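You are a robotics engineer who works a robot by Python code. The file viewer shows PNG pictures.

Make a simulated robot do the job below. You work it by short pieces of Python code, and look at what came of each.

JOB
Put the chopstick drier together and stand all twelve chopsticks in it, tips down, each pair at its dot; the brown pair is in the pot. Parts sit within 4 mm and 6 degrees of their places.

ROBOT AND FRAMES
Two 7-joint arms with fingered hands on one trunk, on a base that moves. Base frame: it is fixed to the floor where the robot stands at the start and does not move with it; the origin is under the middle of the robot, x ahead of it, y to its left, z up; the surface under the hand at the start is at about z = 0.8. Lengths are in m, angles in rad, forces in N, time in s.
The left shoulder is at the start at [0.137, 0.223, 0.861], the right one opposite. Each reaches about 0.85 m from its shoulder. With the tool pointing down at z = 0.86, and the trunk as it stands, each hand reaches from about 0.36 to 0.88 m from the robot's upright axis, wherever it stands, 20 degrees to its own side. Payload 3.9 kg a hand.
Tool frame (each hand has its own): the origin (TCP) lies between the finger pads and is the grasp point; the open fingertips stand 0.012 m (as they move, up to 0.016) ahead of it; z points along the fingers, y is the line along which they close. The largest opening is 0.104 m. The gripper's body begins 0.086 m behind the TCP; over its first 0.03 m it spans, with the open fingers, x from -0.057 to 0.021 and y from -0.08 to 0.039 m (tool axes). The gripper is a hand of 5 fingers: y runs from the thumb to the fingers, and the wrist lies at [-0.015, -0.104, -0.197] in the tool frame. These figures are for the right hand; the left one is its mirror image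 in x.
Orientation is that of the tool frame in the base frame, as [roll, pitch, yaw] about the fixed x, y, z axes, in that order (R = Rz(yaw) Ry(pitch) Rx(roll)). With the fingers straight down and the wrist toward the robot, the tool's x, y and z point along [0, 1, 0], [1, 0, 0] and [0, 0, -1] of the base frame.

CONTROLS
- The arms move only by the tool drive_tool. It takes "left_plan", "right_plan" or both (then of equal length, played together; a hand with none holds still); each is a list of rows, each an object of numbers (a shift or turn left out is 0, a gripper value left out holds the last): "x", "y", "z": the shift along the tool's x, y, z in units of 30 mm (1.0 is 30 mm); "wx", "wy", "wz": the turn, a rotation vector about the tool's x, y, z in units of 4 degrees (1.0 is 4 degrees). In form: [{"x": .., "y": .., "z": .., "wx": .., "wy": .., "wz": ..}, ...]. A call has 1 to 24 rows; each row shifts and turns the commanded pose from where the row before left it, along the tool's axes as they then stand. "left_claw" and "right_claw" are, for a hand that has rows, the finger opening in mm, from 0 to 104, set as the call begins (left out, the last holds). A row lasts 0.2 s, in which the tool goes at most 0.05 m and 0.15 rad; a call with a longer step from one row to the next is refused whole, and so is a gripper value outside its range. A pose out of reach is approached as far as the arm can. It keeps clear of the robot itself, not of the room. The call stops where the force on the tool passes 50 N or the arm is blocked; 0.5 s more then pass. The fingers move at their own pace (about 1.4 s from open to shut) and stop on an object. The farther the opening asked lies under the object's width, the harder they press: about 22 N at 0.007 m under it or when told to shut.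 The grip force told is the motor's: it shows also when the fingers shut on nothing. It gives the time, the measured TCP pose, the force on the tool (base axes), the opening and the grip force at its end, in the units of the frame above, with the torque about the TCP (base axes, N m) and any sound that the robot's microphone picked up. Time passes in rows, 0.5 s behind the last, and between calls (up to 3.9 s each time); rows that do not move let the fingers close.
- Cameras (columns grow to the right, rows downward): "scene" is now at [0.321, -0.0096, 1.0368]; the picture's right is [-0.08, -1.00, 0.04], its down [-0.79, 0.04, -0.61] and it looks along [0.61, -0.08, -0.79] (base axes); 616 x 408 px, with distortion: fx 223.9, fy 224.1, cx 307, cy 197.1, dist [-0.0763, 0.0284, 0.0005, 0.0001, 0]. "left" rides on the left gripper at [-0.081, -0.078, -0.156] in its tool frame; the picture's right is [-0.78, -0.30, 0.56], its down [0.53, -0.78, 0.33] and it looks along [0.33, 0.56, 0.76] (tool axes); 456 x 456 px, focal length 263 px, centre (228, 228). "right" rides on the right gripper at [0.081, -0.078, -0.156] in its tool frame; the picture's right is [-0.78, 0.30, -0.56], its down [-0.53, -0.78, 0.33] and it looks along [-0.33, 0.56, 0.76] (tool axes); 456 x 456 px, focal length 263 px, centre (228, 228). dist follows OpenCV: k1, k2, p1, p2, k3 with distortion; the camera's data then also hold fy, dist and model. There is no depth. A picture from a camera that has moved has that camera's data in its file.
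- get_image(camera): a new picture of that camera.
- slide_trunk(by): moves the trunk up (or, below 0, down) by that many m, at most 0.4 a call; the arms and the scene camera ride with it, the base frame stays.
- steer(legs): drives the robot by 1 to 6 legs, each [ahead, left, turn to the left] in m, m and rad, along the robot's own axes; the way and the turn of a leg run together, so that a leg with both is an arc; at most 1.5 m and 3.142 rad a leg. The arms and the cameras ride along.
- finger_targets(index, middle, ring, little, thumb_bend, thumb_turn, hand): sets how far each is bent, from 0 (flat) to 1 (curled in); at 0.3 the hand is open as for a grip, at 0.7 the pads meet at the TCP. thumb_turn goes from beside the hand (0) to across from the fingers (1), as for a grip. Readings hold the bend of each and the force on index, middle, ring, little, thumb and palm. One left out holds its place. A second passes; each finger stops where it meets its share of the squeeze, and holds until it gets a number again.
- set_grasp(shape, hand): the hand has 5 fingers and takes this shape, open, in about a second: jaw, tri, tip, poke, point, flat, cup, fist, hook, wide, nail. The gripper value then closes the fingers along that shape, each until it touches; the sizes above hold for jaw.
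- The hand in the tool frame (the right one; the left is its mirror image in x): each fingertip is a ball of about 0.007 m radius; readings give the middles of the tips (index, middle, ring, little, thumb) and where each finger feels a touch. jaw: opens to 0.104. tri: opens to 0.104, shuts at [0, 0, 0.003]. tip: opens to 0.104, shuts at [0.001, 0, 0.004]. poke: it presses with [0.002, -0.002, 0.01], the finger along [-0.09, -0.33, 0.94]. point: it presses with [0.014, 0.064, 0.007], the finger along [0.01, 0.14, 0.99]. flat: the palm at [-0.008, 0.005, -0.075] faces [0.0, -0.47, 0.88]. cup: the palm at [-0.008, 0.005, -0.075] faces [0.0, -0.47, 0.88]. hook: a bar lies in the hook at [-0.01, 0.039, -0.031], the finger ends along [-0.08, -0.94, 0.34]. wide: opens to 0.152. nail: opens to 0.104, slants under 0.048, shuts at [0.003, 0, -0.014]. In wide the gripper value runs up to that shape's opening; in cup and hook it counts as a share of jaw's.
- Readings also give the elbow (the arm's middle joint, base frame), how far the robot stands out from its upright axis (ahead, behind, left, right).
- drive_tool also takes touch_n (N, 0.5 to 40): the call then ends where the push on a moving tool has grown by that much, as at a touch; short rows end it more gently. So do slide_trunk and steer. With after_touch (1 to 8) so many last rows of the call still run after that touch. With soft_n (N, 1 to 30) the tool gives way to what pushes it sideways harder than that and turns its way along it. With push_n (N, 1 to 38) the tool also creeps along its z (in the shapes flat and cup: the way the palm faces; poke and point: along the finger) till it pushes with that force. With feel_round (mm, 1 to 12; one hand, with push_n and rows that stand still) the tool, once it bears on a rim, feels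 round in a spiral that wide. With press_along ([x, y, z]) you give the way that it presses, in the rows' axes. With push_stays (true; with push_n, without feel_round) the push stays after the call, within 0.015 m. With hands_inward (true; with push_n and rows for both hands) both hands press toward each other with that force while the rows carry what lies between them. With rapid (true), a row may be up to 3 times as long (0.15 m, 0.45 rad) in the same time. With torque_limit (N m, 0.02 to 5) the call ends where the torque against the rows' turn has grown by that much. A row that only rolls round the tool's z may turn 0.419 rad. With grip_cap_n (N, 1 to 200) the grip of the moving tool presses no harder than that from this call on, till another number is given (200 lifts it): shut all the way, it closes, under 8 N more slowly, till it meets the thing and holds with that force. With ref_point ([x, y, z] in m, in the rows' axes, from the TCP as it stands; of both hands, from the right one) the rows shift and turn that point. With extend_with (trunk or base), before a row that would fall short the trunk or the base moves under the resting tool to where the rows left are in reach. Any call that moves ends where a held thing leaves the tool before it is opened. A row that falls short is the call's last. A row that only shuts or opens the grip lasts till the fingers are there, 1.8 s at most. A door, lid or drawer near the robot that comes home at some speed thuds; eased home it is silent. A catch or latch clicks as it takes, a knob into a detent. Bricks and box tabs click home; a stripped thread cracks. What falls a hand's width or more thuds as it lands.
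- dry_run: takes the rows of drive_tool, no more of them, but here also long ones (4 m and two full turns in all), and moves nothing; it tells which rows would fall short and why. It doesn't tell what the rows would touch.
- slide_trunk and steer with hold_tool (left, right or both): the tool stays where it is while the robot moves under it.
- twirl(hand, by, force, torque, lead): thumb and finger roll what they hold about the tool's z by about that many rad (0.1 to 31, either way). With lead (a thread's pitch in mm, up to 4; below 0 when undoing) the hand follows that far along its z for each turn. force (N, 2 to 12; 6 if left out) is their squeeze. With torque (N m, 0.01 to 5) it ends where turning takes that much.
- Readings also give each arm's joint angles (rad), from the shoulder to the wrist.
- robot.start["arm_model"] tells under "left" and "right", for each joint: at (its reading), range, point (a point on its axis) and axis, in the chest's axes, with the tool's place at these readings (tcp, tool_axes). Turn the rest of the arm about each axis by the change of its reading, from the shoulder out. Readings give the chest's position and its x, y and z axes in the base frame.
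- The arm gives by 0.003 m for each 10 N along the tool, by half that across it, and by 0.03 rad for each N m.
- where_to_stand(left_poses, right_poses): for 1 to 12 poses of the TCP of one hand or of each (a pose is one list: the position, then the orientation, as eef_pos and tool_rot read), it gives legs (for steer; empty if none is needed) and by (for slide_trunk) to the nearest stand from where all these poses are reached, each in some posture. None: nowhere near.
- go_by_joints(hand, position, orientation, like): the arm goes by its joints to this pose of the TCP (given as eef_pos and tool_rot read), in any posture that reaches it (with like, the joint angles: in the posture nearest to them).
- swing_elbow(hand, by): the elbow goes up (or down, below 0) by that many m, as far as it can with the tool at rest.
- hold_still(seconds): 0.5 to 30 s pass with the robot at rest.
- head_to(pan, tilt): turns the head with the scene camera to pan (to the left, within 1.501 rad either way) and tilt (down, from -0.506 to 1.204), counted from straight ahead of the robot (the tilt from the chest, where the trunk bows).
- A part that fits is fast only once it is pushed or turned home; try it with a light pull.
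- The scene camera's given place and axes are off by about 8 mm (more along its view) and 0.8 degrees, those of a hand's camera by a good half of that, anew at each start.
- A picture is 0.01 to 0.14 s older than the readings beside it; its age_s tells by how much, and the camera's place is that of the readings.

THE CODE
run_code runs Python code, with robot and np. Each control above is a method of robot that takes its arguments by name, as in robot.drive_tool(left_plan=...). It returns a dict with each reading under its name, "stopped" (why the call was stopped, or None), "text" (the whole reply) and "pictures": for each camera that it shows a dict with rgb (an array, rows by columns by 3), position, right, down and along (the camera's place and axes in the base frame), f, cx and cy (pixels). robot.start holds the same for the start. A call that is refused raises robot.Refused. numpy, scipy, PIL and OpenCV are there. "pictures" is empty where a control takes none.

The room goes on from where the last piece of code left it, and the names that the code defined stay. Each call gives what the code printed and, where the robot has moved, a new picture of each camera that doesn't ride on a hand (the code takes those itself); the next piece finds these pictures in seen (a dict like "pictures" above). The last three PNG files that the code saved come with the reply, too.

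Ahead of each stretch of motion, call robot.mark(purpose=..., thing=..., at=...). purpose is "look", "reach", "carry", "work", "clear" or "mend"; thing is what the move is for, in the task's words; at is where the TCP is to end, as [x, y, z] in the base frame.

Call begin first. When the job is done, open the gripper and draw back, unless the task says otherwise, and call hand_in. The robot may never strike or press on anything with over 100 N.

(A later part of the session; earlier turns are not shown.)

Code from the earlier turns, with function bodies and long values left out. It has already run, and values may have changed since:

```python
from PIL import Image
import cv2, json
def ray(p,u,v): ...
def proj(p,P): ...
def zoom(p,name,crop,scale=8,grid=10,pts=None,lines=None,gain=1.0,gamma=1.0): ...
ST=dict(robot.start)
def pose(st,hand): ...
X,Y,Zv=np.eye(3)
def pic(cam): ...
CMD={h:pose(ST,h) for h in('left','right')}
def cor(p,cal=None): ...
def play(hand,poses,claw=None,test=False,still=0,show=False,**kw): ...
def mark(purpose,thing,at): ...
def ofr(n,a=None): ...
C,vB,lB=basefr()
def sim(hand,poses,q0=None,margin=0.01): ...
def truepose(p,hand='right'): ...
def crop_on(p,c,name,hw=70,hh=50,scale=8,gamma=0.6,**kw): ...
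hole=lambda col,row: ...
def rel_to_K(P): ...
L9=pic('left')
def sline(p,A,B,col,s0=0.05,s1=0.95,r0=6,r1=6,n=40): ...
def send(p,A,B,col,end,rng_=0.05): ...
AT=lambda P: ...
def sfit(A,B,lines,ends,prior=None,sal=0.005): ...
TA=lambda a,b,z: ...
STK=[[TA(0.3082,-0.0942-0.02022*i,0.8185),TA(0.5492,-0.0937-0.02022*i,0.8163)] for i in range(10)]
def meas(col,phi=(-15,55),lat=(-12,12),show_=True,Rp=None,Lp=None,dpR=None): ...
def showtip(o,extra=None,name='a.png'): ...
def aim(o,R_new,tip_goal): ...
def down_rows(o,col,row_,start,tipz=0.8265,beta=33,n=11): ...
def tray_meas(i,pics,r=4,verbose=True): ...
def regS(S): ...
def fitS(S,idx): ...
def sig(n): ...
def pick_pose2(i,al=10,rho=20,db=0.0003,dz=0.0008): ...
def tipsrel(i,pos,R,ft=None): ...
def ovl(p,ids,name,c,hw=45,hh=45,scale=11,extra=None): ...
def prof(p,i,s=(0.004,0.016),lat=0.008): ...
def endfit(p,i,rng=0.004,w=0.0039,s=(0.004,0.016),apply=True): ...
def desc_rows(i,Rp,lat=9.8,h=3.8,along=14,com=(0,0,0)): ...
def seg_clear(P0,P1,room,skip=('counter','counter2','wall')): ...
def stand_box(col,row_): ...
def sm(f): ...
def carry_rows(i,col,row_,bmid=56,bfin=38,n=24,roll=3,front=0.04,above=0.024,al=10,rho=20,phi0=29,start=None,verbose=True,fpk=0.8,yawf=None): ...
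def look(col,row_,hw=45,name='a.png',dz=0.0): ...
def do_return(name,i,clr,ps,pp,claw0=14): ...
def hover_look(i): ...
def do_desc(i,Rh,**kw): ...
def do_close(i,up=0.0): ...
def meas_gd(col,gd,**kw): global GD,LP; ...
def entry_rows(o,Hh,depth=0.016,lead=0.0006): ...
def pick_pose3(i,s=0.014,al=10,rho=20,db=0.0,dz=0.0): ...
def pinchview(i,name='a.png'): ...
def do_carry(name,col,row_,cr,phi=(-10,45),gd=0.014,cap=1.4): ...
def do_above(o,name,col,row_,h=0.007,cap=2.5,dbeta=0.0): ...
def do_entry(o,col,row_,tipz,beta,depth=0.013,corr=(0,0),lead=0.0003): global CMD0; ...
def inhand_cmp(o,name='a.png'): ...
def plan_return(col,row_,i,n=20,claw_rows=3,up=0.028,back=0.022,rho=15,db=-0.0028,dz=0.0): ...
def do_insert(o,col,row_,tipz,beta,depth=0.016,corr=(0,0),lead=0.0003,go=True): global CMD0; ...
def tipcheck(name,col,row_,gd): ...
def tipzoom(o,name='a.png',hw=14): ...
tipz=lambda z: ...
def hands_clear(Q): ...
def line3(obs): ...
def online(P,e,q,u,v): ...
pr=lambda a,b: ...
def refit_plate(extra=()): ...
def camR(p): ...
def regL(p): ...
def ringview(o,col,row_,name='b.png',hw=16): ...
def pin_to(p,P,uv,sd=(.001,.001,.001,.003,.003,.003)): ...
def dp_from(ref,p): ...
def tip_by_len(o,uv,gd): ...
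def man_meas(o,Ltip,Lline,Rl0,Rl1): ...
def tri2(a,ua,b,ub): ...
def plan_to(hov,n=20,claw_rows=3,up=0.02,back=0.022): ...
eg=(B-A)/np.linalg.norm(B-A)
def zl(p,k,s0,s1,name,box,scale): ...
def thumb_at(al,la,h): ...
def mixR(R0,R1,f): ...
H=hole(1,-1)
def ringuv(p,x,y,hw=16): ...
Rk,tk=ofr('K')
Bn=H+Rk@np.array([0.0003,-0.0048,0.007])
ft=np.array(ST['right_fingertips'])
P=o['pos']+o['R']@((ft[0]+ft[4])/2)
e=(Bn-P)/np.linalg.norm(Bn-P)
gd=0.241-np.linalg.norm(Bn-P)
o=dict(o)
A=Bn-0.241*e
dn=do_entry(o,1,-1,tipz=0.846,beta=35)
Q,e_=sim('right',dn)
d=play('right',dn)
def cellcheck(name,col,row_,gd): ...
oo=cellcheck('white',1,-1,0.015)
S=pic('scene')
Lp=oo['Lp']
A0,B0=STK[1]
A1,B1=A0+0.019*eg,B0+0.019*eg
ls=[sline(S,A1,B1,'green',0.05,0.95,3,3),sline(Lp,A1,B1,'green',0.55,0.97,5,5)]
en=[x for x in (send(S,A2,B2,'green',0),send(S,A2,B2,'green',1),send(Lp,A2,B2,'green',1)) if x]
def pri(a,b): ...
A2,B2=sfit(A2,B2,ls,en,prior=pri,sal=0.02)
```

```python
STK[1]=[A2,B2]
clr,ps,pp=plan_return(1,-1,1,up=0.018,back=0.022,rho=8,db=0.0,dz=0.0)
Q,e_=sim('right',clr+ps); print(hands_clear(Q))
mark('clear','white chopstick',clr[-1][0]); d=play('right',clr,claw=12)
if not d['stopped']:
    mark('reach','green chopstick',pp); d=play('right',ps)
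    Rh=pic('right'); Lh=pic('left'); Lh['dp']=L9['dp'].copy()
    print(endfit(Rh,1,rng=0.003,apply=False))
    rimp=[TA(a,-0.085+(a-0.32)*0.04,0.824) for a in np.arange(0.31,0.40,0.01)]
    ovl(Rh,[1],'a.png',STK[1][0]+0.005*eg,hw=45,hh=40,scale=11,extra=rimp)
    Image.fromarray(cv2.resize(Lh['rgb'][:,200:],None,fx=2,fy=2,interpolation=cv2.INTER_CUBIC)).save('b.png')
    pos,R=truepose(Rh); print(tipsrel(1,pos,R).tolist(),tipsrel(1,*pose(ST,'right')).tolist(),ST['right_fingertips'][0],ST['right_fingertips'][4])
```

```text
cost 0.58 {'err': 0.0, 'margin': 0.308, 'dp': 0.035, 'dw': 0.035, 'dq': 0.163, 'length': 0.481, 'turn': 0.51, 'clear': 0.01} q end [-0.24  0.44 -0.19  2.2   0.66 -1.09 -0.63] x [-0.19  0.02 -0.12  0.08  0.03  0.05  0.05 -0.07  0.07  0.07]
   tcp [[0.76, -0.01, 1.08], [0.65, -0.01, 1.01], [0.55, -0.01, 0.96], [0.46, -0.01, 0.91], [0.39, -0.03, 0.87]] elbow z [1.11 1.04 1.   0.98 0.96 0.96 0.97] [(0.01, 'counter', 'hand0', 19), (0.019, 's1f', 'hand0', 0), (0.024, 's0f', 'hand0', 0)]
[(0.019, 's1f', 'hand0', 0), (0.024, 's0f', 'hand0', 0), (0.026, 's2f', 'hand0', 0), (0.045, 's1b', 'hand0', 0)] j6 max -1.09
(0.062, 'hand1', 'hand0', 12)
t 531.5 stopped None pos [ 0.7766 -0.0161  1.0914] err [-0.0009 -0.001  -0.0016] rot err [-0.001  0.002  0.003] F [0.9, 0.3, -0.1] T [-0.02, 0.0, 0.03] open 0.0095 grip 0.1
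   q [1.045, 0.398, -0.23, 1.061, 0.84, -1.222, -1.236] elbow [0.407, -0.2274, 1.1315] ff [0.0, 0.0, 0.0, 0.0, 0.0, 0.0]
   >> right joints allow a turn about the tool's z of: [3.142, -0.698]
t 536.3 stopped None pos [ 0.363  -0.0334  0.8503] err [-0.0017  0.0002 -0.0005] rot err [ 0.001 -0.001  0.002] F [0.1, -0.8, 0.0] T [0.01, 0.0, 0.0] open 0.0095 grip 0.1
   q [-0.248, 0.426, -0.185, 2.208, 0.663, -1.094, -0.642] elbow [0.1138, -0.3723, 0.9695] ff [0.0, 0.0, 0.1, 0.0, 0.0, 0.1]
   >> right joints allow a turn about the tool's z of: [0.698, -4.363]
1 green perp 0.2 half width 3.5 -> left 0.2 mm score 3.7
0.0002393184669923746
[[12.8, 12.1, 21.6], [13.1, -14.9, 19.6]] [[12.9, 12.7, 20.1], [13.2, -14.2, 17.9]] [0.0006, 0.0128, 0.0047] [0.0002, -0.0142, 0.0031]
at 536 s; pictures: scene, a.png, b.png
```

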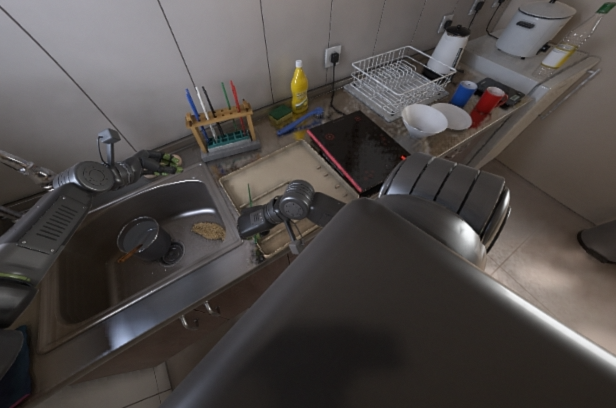

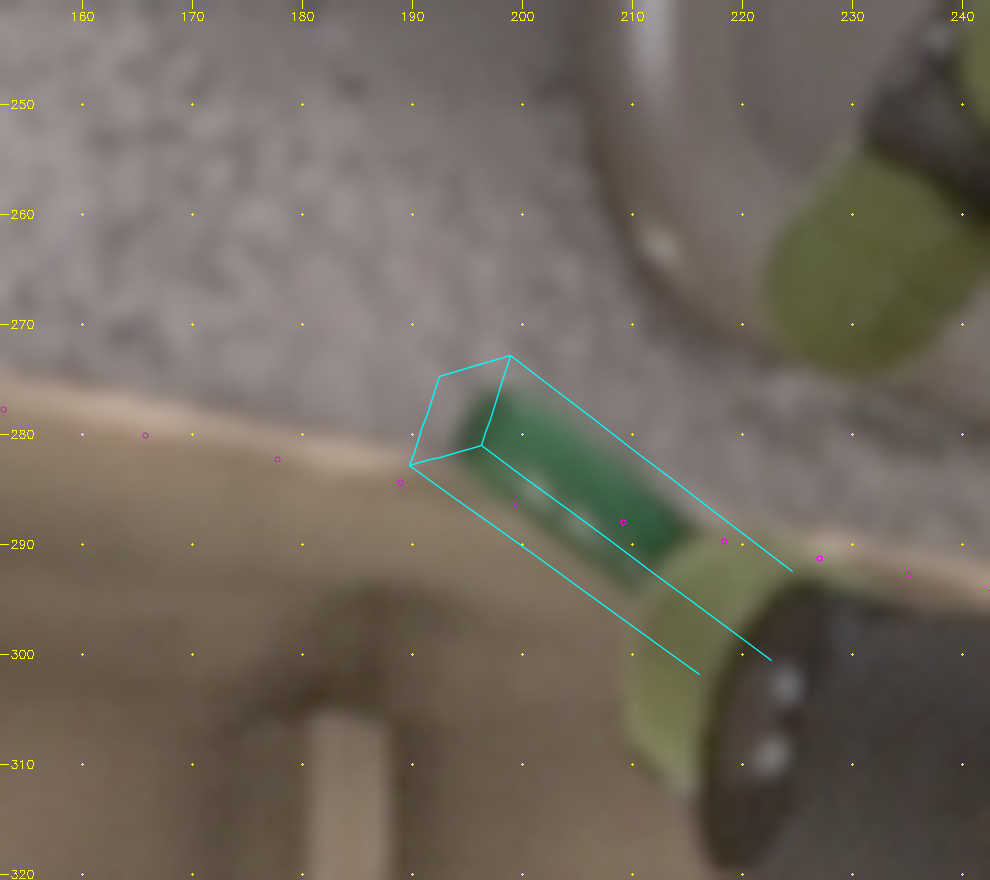

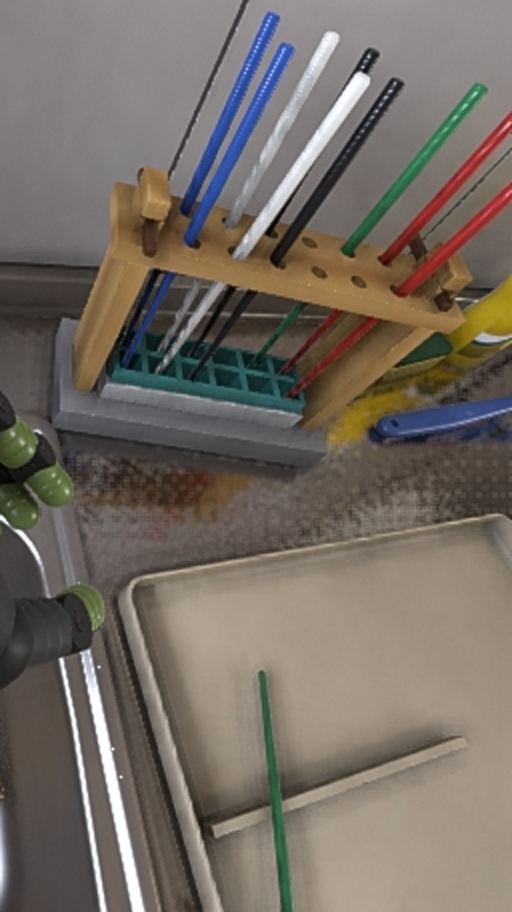

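```python
A,B=STK[1]; eg=(B-A)/np.linalg.norm(B-A); lfg=np.cross(Zv,eg); lfg/=np.linalg.norm(lfg); upg=np.cross(eg,lfg)
pc,Rc=CMD['right']; D=(2.6*eg+2.8*lfg-18.6*upg)/1e3; Dh=D*[1,1,0]; Hh_=-D[2]
ds=[(pc+f*Dh+(hh-Hh_)*Zv,Rc) for f,hh in((0.6,0.75*Hh_),(1,0.009),(1,0.0045),(1,0.0015),(1,0))]
d=play('right',ds,touch_n=2.5); print(d.get('right_touch'))
Rp=pic('right'); pos,R=truepose(Rp); print(tipsrel(1,pos,R).tolist(),tipsrel(1,*pose(ST,'right')).tolist(),tipsrel(1,*CMD['right']).tolist())
ovl(Rp,[1],'a.png',STK[1][0]+0.012*eg,hw=42,hh=38,scale=11,extra=rimp)
```

```text
t 537.8 stopped None pos [ 0.3655 -0.031   0.8316] err [-0.0012  0.0001 -0.0004] rot err [ 0.001 -0.001  0.002] F [0.6, 0.8, -0.8] T [-0.01, -0.02, -0.03] open 0.0095 grip 0.1
   q [-0.25, 0.403, -0.195, 2.145, 0.661, -1.049, -0.688] elbow [0.1119, -0.3669, 0.9678] ff [0.0, 0.0, 0.1, 0.1, 0.0, 0.0]
   >> right joints allow a turn about the tool's z of: [0.698, -4.363]
None
[[15.6, 15.4, 2.7], [15.8, -11.6, 0.6]] [[16.1, 15.5, 1.5], [16.4, -11.4, -0.6]] [[17.2, 15.6, 2.0], [17.5, -11.3, -0.1]]
at 538 s; pictures: scene, a.png
```

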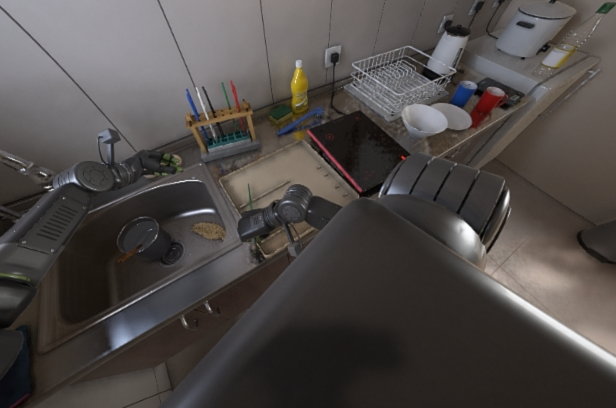

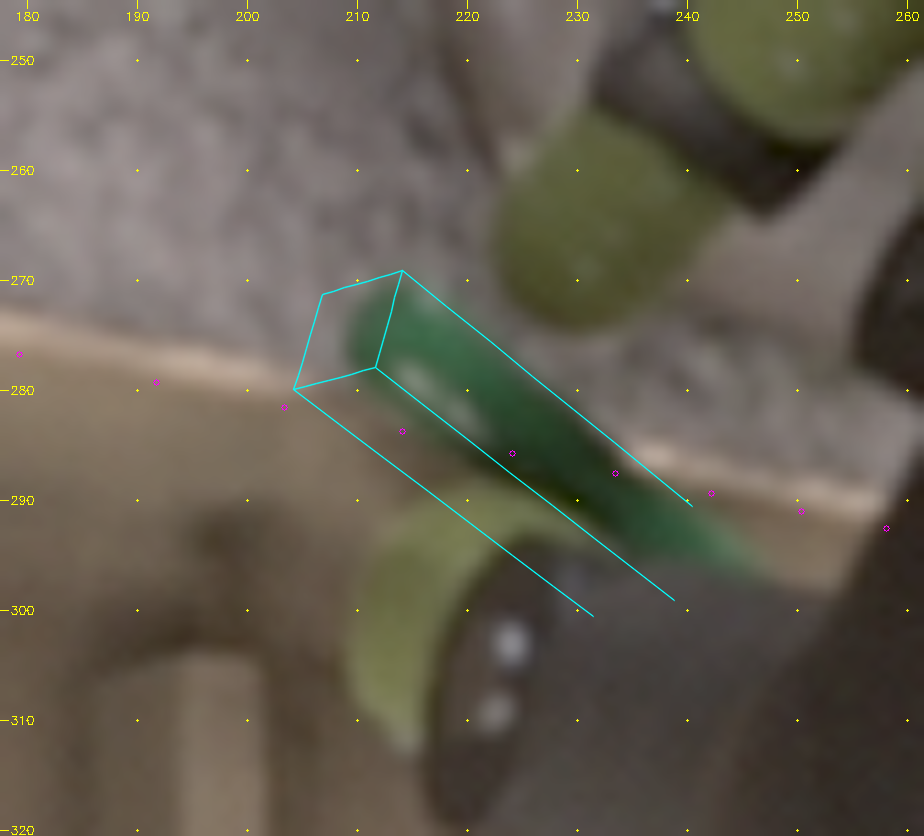

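```python
d=play('right',[],claw=0,still=6,grip_cap_n=3)
print(ST['right_bend'])
pinchview(1)
Lp=pic('left'); Lp['dp']=L9['dp'].copy(); crop_on(Lp,TA(0.50,-0.13,0.82),'b.png',hw=60,hh=75,scale=6,gamma=0.8)
```

```text
t 539.6 stopped None pos [ 0.3656 -0.0309  0.8318] err [-0.0011  0.0002 -0.0002] rot err [ 0.001 -0.001  0.002] F [-0.2, 0.7, 0.1] T [-0.02, -0.01, 0.03] open 0.0001 grip 3.2
   q [-0.25, 0.403, -0.195, 2.145, 0.66, -1.049, -0.688] elbow [0.1119, -0.3669, 0.9678] ff [4.0, 0.0, 0.0, 0.0, 4.1, 0.0]
   >> right joints allow a turn about the tool's z of: [0.698, -4.363]
[0.67, 0.96, 0.99, 1.0, 0.69, 1.0]
[0.0012 0.0077 0.0046] [ 0.     -0.0109  0.003 ] [[15.0, 10.4, 2.1], [16.0, -8.3, 1.3]] [[0.0008, 0.0022, 0.0043], None, None, None, [0.0002, -0.0042, 0.0034]]
at 540 s; pictures: scene, a.png, b.png
```

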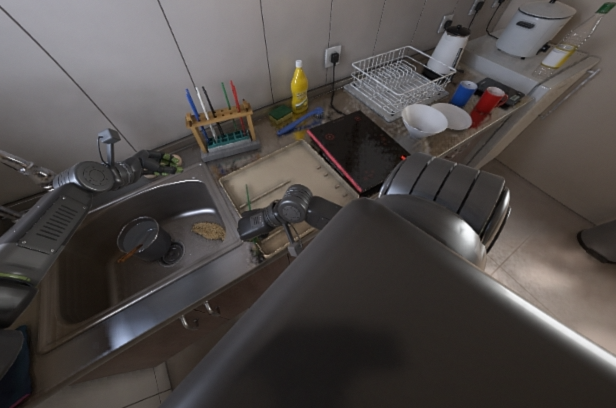

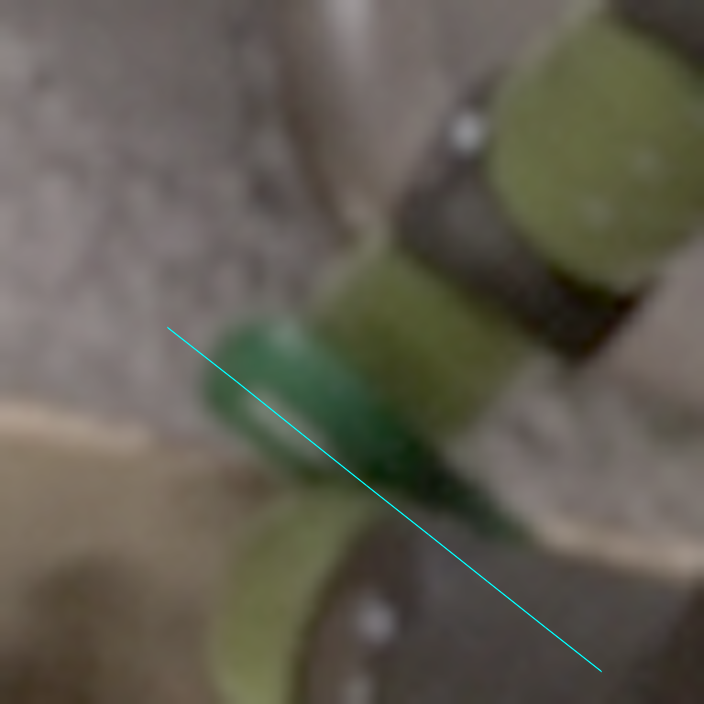

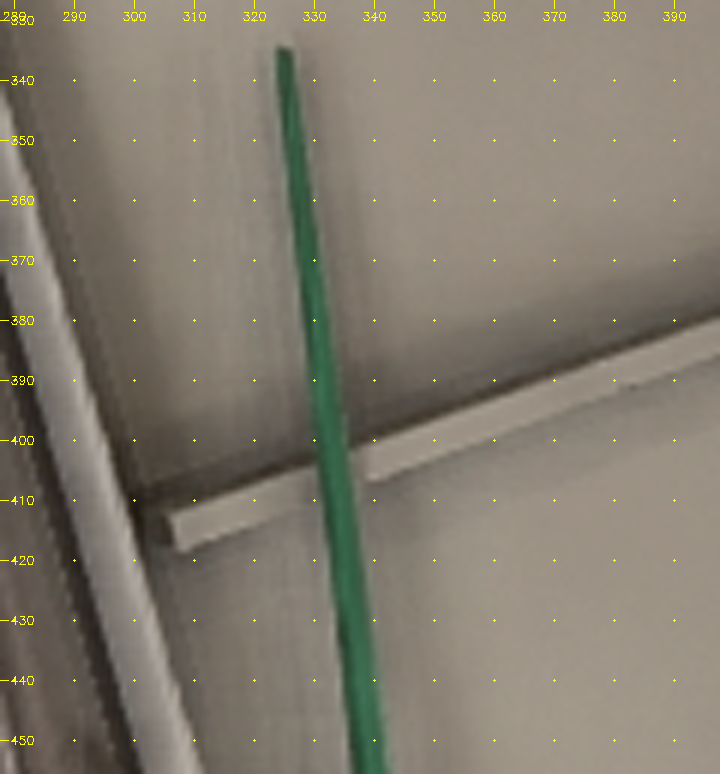

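```python
d=play('right',[],still=2,grip_cap_n=1.2); print(d.get('right_touch'),ST['right_fingertips'][0],ST['right_fingertips'][4])
Lp=pic('left'); Lp['dp']=L9['dp'].copy()
c0,dv=ray(cor(Lp),325.2,334.5); Bn=c0+dv*(0.8135-c0[2])/dv[2]; pos,R=pose(ST,'right'); ft=np.array(ST['right_fingertips']); P=pos+R@((ft[0]+ft[4])/2); e=(Bn-P)/np.linalg.norm(Bn-P)
STK[1]=[Bn-0.241*e,Bn]; print(AT(STK[1][0]),AT(Bn),'gd',0.241-np.linalg.norm(Bn-P))
cr=carry_rows(1,4,-1,bmid=60,bfin=30,phi0=44,front=0.03,above=0.028,rho=8)
print(play('right',cr,test=True))
```

```text
t 540.5 stopped None pos [ 0.3655 -0.0309  0.832 ] err [-0.0012  0.0002 -0.    ] rot err [ 0.001 -0.001  0.002] F [0.0, -1.3, 1.4] T [0.01, 0.0, 0.01] open 0.0 grip 1.9
   q [-0.25, 0.403, -0.195, 2.145, 0.661, -1.051, -0.688] elbow [0.1119, -0.3669, 0.9678] ff [2.9, 0.0, 0.1, 0.0, 2.9, 0.1]
   >> right joints allow a turn about the tool's z of: [0.698, -4.363]
[[0.0007, 0.0017, 0.0045], None, None, None, [0.0007, -0.0061, 0.0039]] [0.0012, 0.0077, 0.0046] [0.0, -0.0109, 0.003]
[ 0.3417 -0.0793  0.829 ] [ 0.5725 -0.1467  0.8135] gd 0.01609052355834034
phimax 22 end phi 0 tip K [-98.7 -41.3  27.4] min clear (0.07456776086524722, 'plate')
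phimax 32 end phi 2 tip K [-90.3 -41.3  27.5] min clear (0.05465742225262143, 'plate')
phimax 42 end phi 12 tip K [-51.  -41.5  32.2] min clear (0.028302491737739233, 's5f')
phimax 55 end phi 25 tip K [ -2.3 -42.3  48.4] min clear (0.006896105410567609, 's4b')
err 0.0000 margin 0.15 dq 0.20 dw 0.156 dp 0.030 q end [ 1.16  0.6  -0.22  1.34  1.   -1.61 -1.01] j6 max -1.05 beta [10, 10, 10, 10, 10, 11, 13, 16, 21, 26, 32, 38, 44, 49, 54, 57, 59, 60, 54, 45, 37, 32, 30, 30]
24 rows: every row is in reach
every row is in reach
at 541 s; pictures: scene
```

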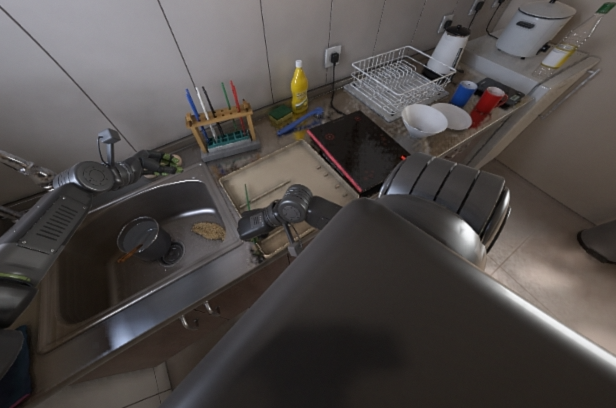

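```python
d=play('right',[],claw=4.0,still=2,grip_cap_n=1.4); print(d.get('right_touch'),ST['right_fingertips'][0],ST['right_fingertips'][4],ST['right_bend'])
pinchview(1)
```

```text
t 543.5 stopped None pos [ 0.3656 -0.0309  0.8318] err [-0.0011  0.0002 -0.0002] rot err [ 0.001 -0.001  0.002] F [-0.2, -0.7, 0.0] T [0.0, -0.03, 0.01] open 0.0036 grip 0.1
   q [-0.25, 0.403, -0.195, 2.145, 0.661, -1.049, -0.688] elbow [0.1119, -0.3669, 0.9678] ff [0.3, 0.0, 0.1, 0.1, 0.3, 0.1]
   >> right joints allow a turn about the tool's z of: [0.698, -4.363]
None [0.0018, 0.0106, 0.0046] [0.0003, -0.01, 0.0034] [0.66, 0.94, 0.95, 0.97, 0.68, 1.0]
[0.0018 0.0106 0.0046] [ 0.0003 -0.01    0.0034] [[15.0, 12.1, 1.7], [15.6, -8.5, 0.3]] None
at 544 s; pictures: scene, a.png
```

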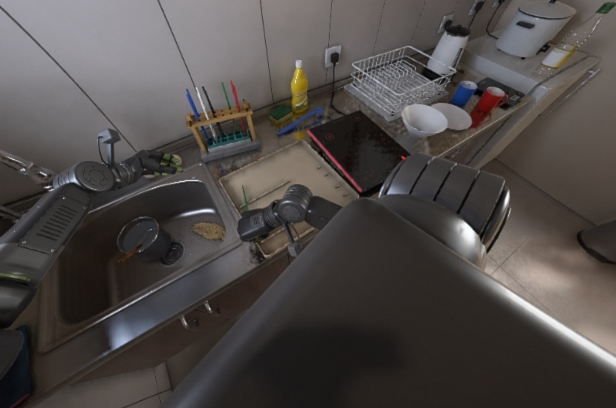

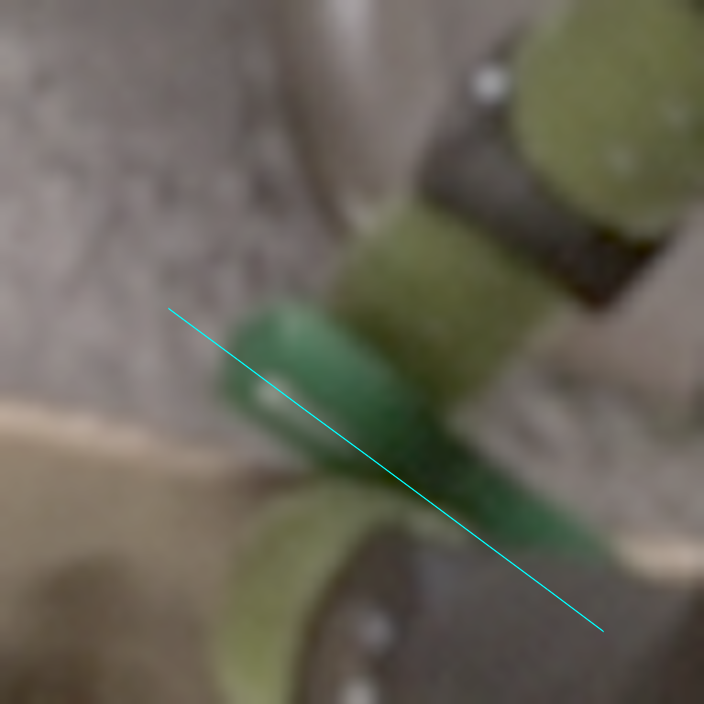

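```python
d=play('right',[],claw=0,still=3,grip_cap_n=1.5); print(d.get('right_touch'),ST['right_bend'])
pinchview(1)
```

```text
t 544.4 stopped None pos [ 0.3656 -0.0309  0.8318] err [-0.0011  0.0002 -0.0002] rot err [ 0.001 -0.001  0.002] F [-1.0, -0.4, -0.2] T [0.02, 0.02, -0.02] open 0.0026 grip 0.9
   q [-0.25, 0.403, -0.195, 2.145, 0.661, -1.049, -0.688] elbow [0.1119, -0.3669, 0.9678] ff [1.6, 0.0, 0.0, 0.0, 1.5, 0.0]
   >> right joints allow a turn about the tool's z of: [0.698, -4.363]
[[-0.0005, 0.0026, 0.0041], None, None, None, [-0.0001, -0.0035, 0.0033]] [0.67, 0.94, 0.96, 0.97, 0.68, 1.0]
[0.0006 0.0087 0.004 ] [ 0.0003 -0.01    0.0034] [[16.0, 10.1, 2.2], [15.5, -8.5, 0.2]] [[-0.0005, 0.0026, 0.0041], None, None, None, [-0.0001, -0.0035, 0.0033]]
at 544 s; pictures: scene, a.png
```

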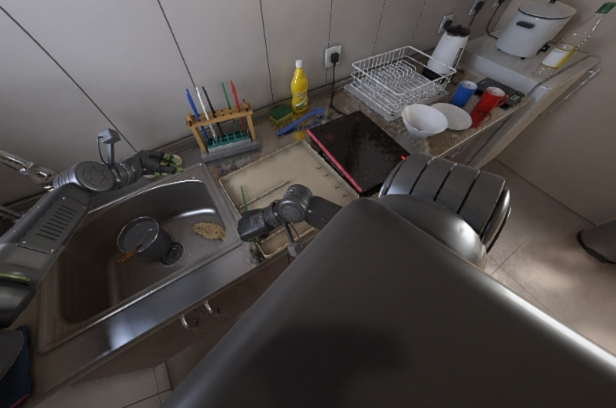

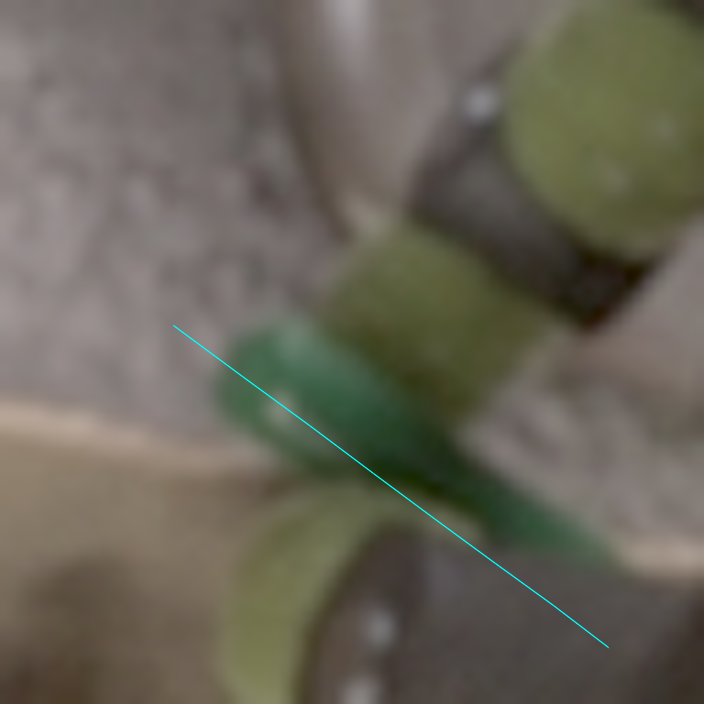

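```python
cr=carry_rows(1,4,-1,bmid=54,bfin=34,phi0=30,front=0.022,above=0.026,rho=8)
t=play('right',cr,test=True)
if 'every row is in reach' in t: o=do_carry('green',4,-1,cr,phi=(-12,40),gd=0.012,cap=1.5)
```

```text
phimax 22 end phi 2 tip K [-67.  -41.3  28.7] min clear (0.04566448855031687, 'plate')
phimax 32 end phi 12 tip K [-27.7 -41.5  33.4] min clear (0.021527961550885096, 's5f')
phimax 42 end phi 22 tip K [ 10.2 -42.1  44.8] min clear (-0.0035226475715300493, 's4b')
phimax 55 end phi 35 tip K [ 55.4 -43.3  69.2] min clear (-0.0017308497878343, 's4b')
err 0.0000 margin 0.21 dq 0.18 dw 0.104 dp 0.031 q end [ 1.17  0.58 -0.21  1.29  0.96 -1.55 -1.09] j6 max -1.05 beta [10, 10, 10, 10, 10, 11, 12, 16, 20, 24, 29, 35, 40, 44, 48, 51, 53, 54, 50, 44, 39, 35, 34, 34]
24 rows: every row is in reach
t 550.2 stopped None pos [ 0.7303 -0.0955  1.2178] err [ 0.0013 -0.0023 -0.0003] rot err [ 0.005 -0.     0.003] F [-0.6, 0.5, 0.8] T [0.01, 0.0, 0.01] open 0.0046 grip 1.5
   q [1.169, 0.59, -0.215, 1.306, 0.974, -1.55, -1.08] elbow [0.419, -0.2873, 1.1751] ff [1.1, 0.1, 0.0, 0.0, 1.1, 0.1]
   >> right joints allow a turn about the tool's z of: [4.014, -1.396]
[0.0012, 0.0073, 0.0033] [0.0001, -0.0092, 0.0026] [[0.0009, 0.0028, 0.0041], None, None, None, [0.001, -0.003, 0.0034]]
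tip K [-81.8 -38.7  24.5] phi -2.1 lat -0.1 gd 14.4 ih tip [134.1 -13.9 185.4] scores 129.0 22.0 ends [('r', -4.3), ('l', -2.4)] res 1.2 dpR [ 0.1  1.3  0.  -0.1 -0.9  3. ]
hole K [-13.9 -42.2]
at 550 s; pictures: scene, a.png, b.png
```

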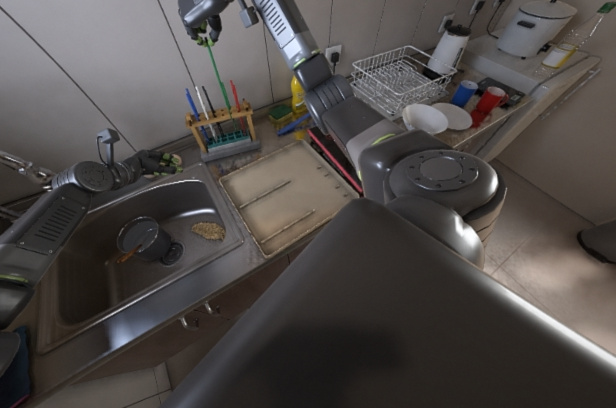

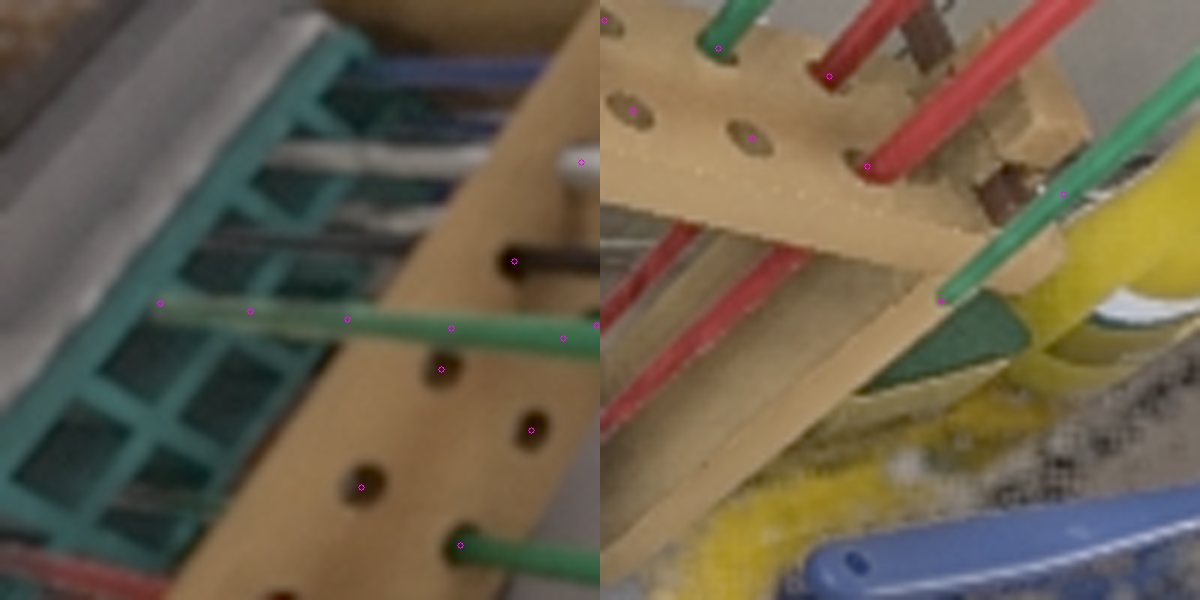

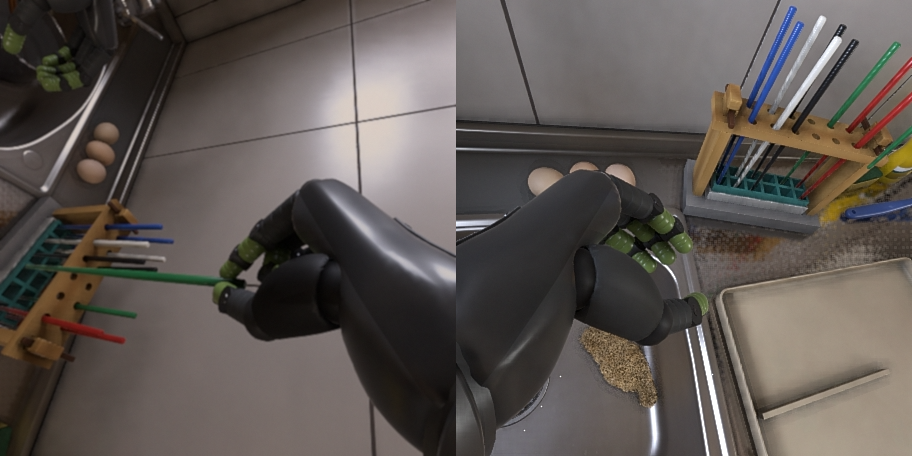

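```python
o=do_above(o,'green',4,-1,h=0.008,cap=2.5,dbeta=5.0)
```

```text
t 551.9 stopped None pos [ 0.7769 -0.1021  1.2016] err [ 0.0009 -0.0018 -0.0001] rot err [0.002 0.003 0.003] F [-0.3, -0.3, -0.6] T [-0.02, -0.01, -0.01] open 0.0001 grip 2.2
   q [1.19, 0.574, -0.229, 1.141, 0.949, -1.403, -1.25] elbow [0.4216, -0.2791, 1.1798] ff [2.3, 0.1, 0.0, 0.0, 2.3, 0.1]
   >> right joints allow a turn about the tool's z of: [3.665, -0.873]
tip K [-17.9 -50.8   7.6] phi 2.1 lat -2.0 gd 15.1 ih tip [136.1 -21.4 183.9] scores 142.0 61.0 ends [('r', -2.7), ('l', -0.2)] res 1.3 dpR [ 0.2  0.7  0.4  2.1 -0.4  1.1]
hole K [-13.9 -42.2]
at 552 s; pictures: scene, a.png, b.png
```

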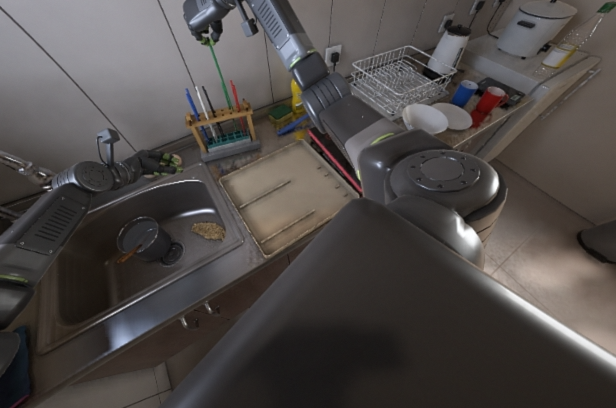

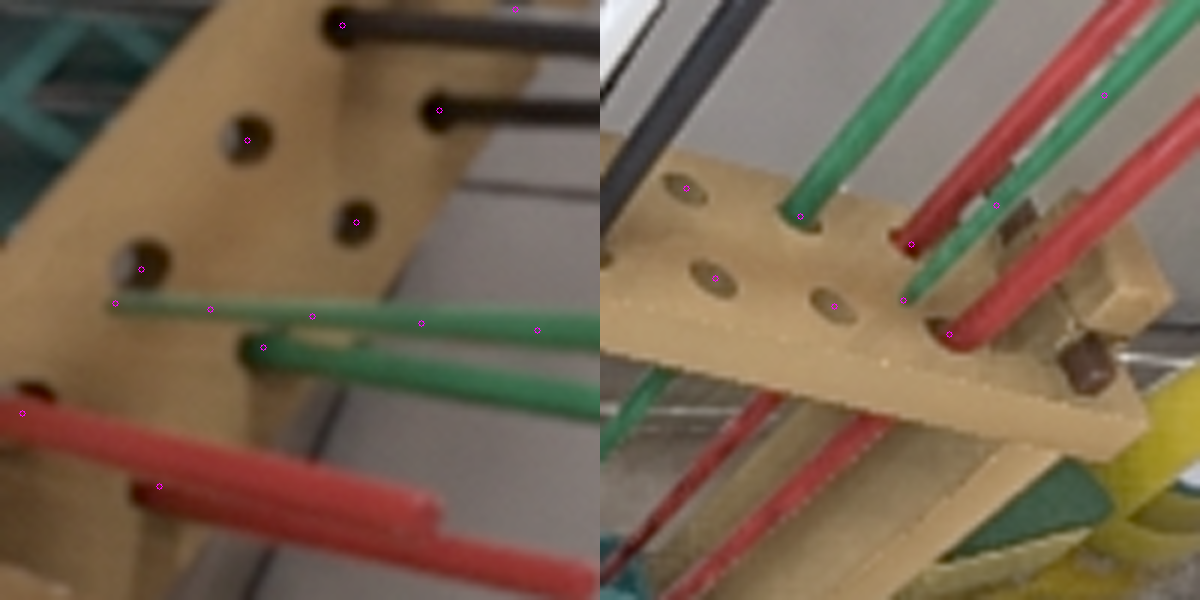

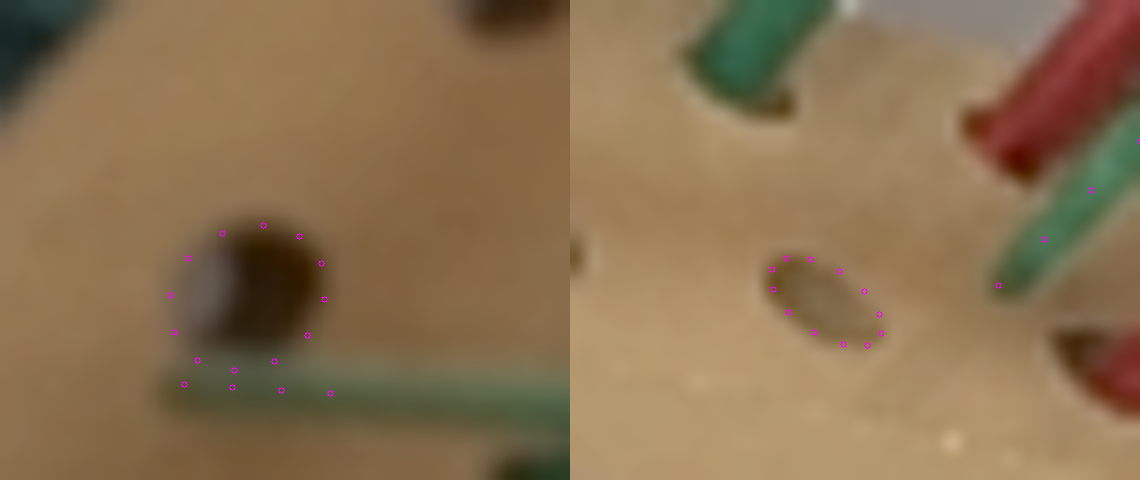

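```python
mark('carry','green chopstick',hole(4,-1)+[0,0,0.107])
dn=do_entry(o,4,-1,tipz=0.846,beta=39.5,corr=(-0.3,-0.6))
```

```text
err 0.0 q end [ 0.94  0.55 -0.18  1.1   0.99 -1.16 -1.39] end [ 0.7908 -0.1008  1.0747] [(0.007, 's4b', 'hand0', 0), (0.008, 's5f', 'hand0', 0), (0.016, 's5b', 'hand0', 0)]
16 rows: every row is in reach
t 553.8 stopped None pos [ 0.7829 -0.0935  1.1792] err [ 0.0013 -0.0016 -0.0019] rot err [0.002 0.003 0.003] F [0.4, 0.3, 0.0] T [0.04, 0.02, 0.01] open 0.0001 grip 2.4
   q [1.155, 0.557, -0.234, 1.126, 0.941, -1.356, -1.264] elbow [0.4228, -0.2751, 1.1686] ff [2.3, 0.1, 0.1, 0.1, 2.4, 0.0]
   >> right joints allow a turn about the tool's z of: [3.491, -0.873]
at 554 s; pictures: scene, b.png, a.png
```

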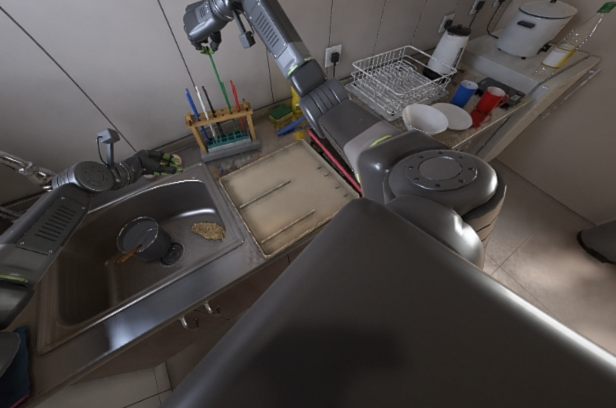

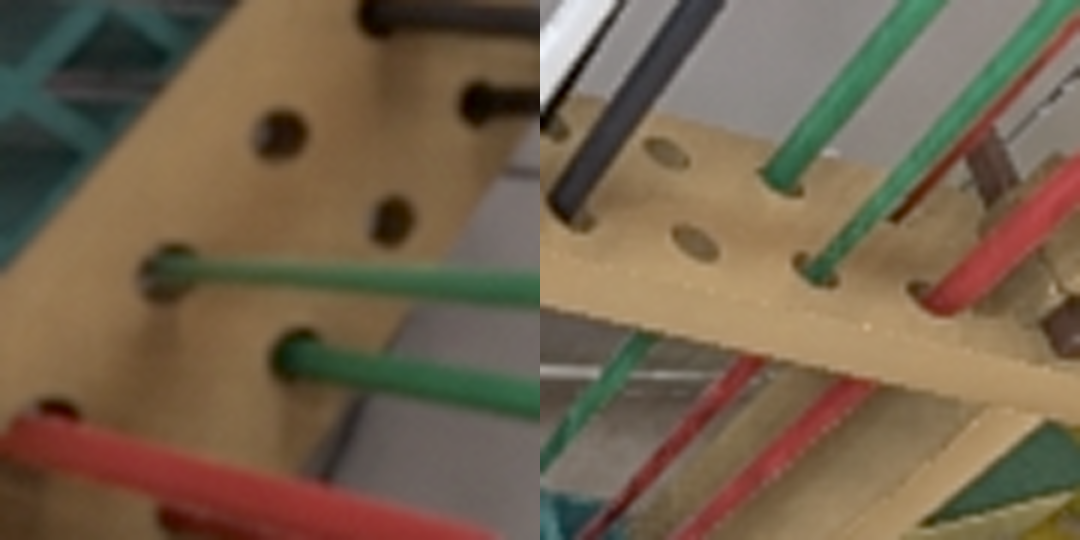

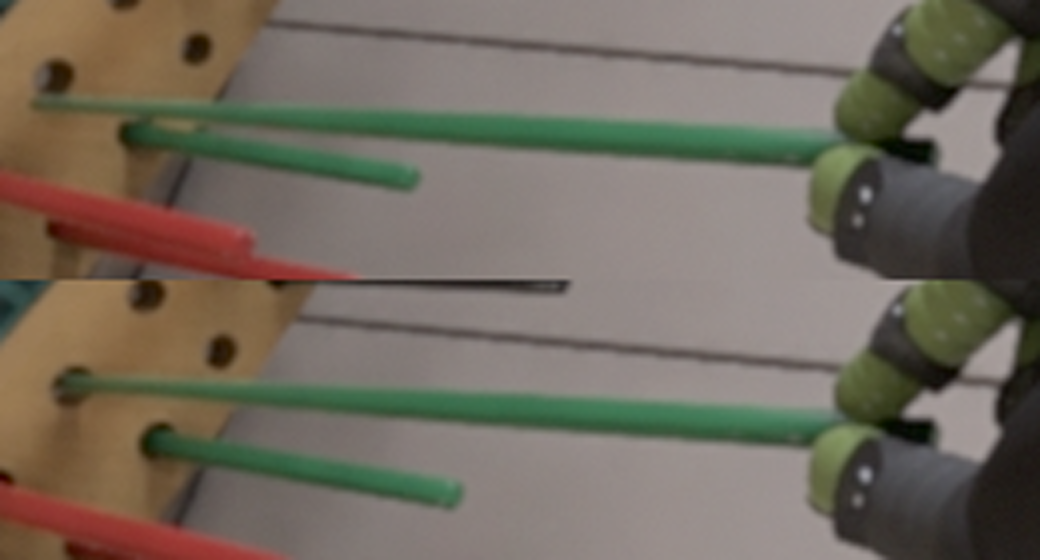

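```python
d=play('right',dn); print(d.get('right_touch'))
oo=cellcheck('green',4,-1,0.015)
S=pic('scene'); regS(S); crop_on(S,np.array([0.56,0.37,0.72]),'b.png',hw=45,hh=40,scale=11,gamma=0.6)
```

```text
t 556.1 stopped None pos [ 0.7902 -0.1012  1.0723] err [-0.0006 -0.0004 -0.0024] rot err [0.    0.006 0.005] F [-0.8, 0.3, -0.5] T [-0.02, 0.01, -0.03] open 0.0001 grip 2.9
   q [0.937, 0.553, -0.176, 1.101, 0.995, -1.157, -1.393] elbow [0.3953, -0.2873, 1.1124] ff [2.4, 0.0, 0.1, 0.0, 2.3, 0.1]
   >> right joints allow a turn about the tool's z of: [1.92, -1.047]
[[0.0012, 0.0033, 0.0047], None, None, None, [0.0009, -0.004, 0.0029]]
tip K [ -13.6  -41.1 -121.9] phi -0.2 lat 0.3 gd 15.0 ih tip [145.1 -20.3 177.2] scores 80.0 91.0 ends [] res 0.4 dpR [ 0.6  0.4  0.6 -0.  -2.5  2.2]
hole [-13.9 -42.2   6.2] tip [ -13.6  -41.1 -115.7]
at 556 s; pictures: scene, a.png, b.png
```

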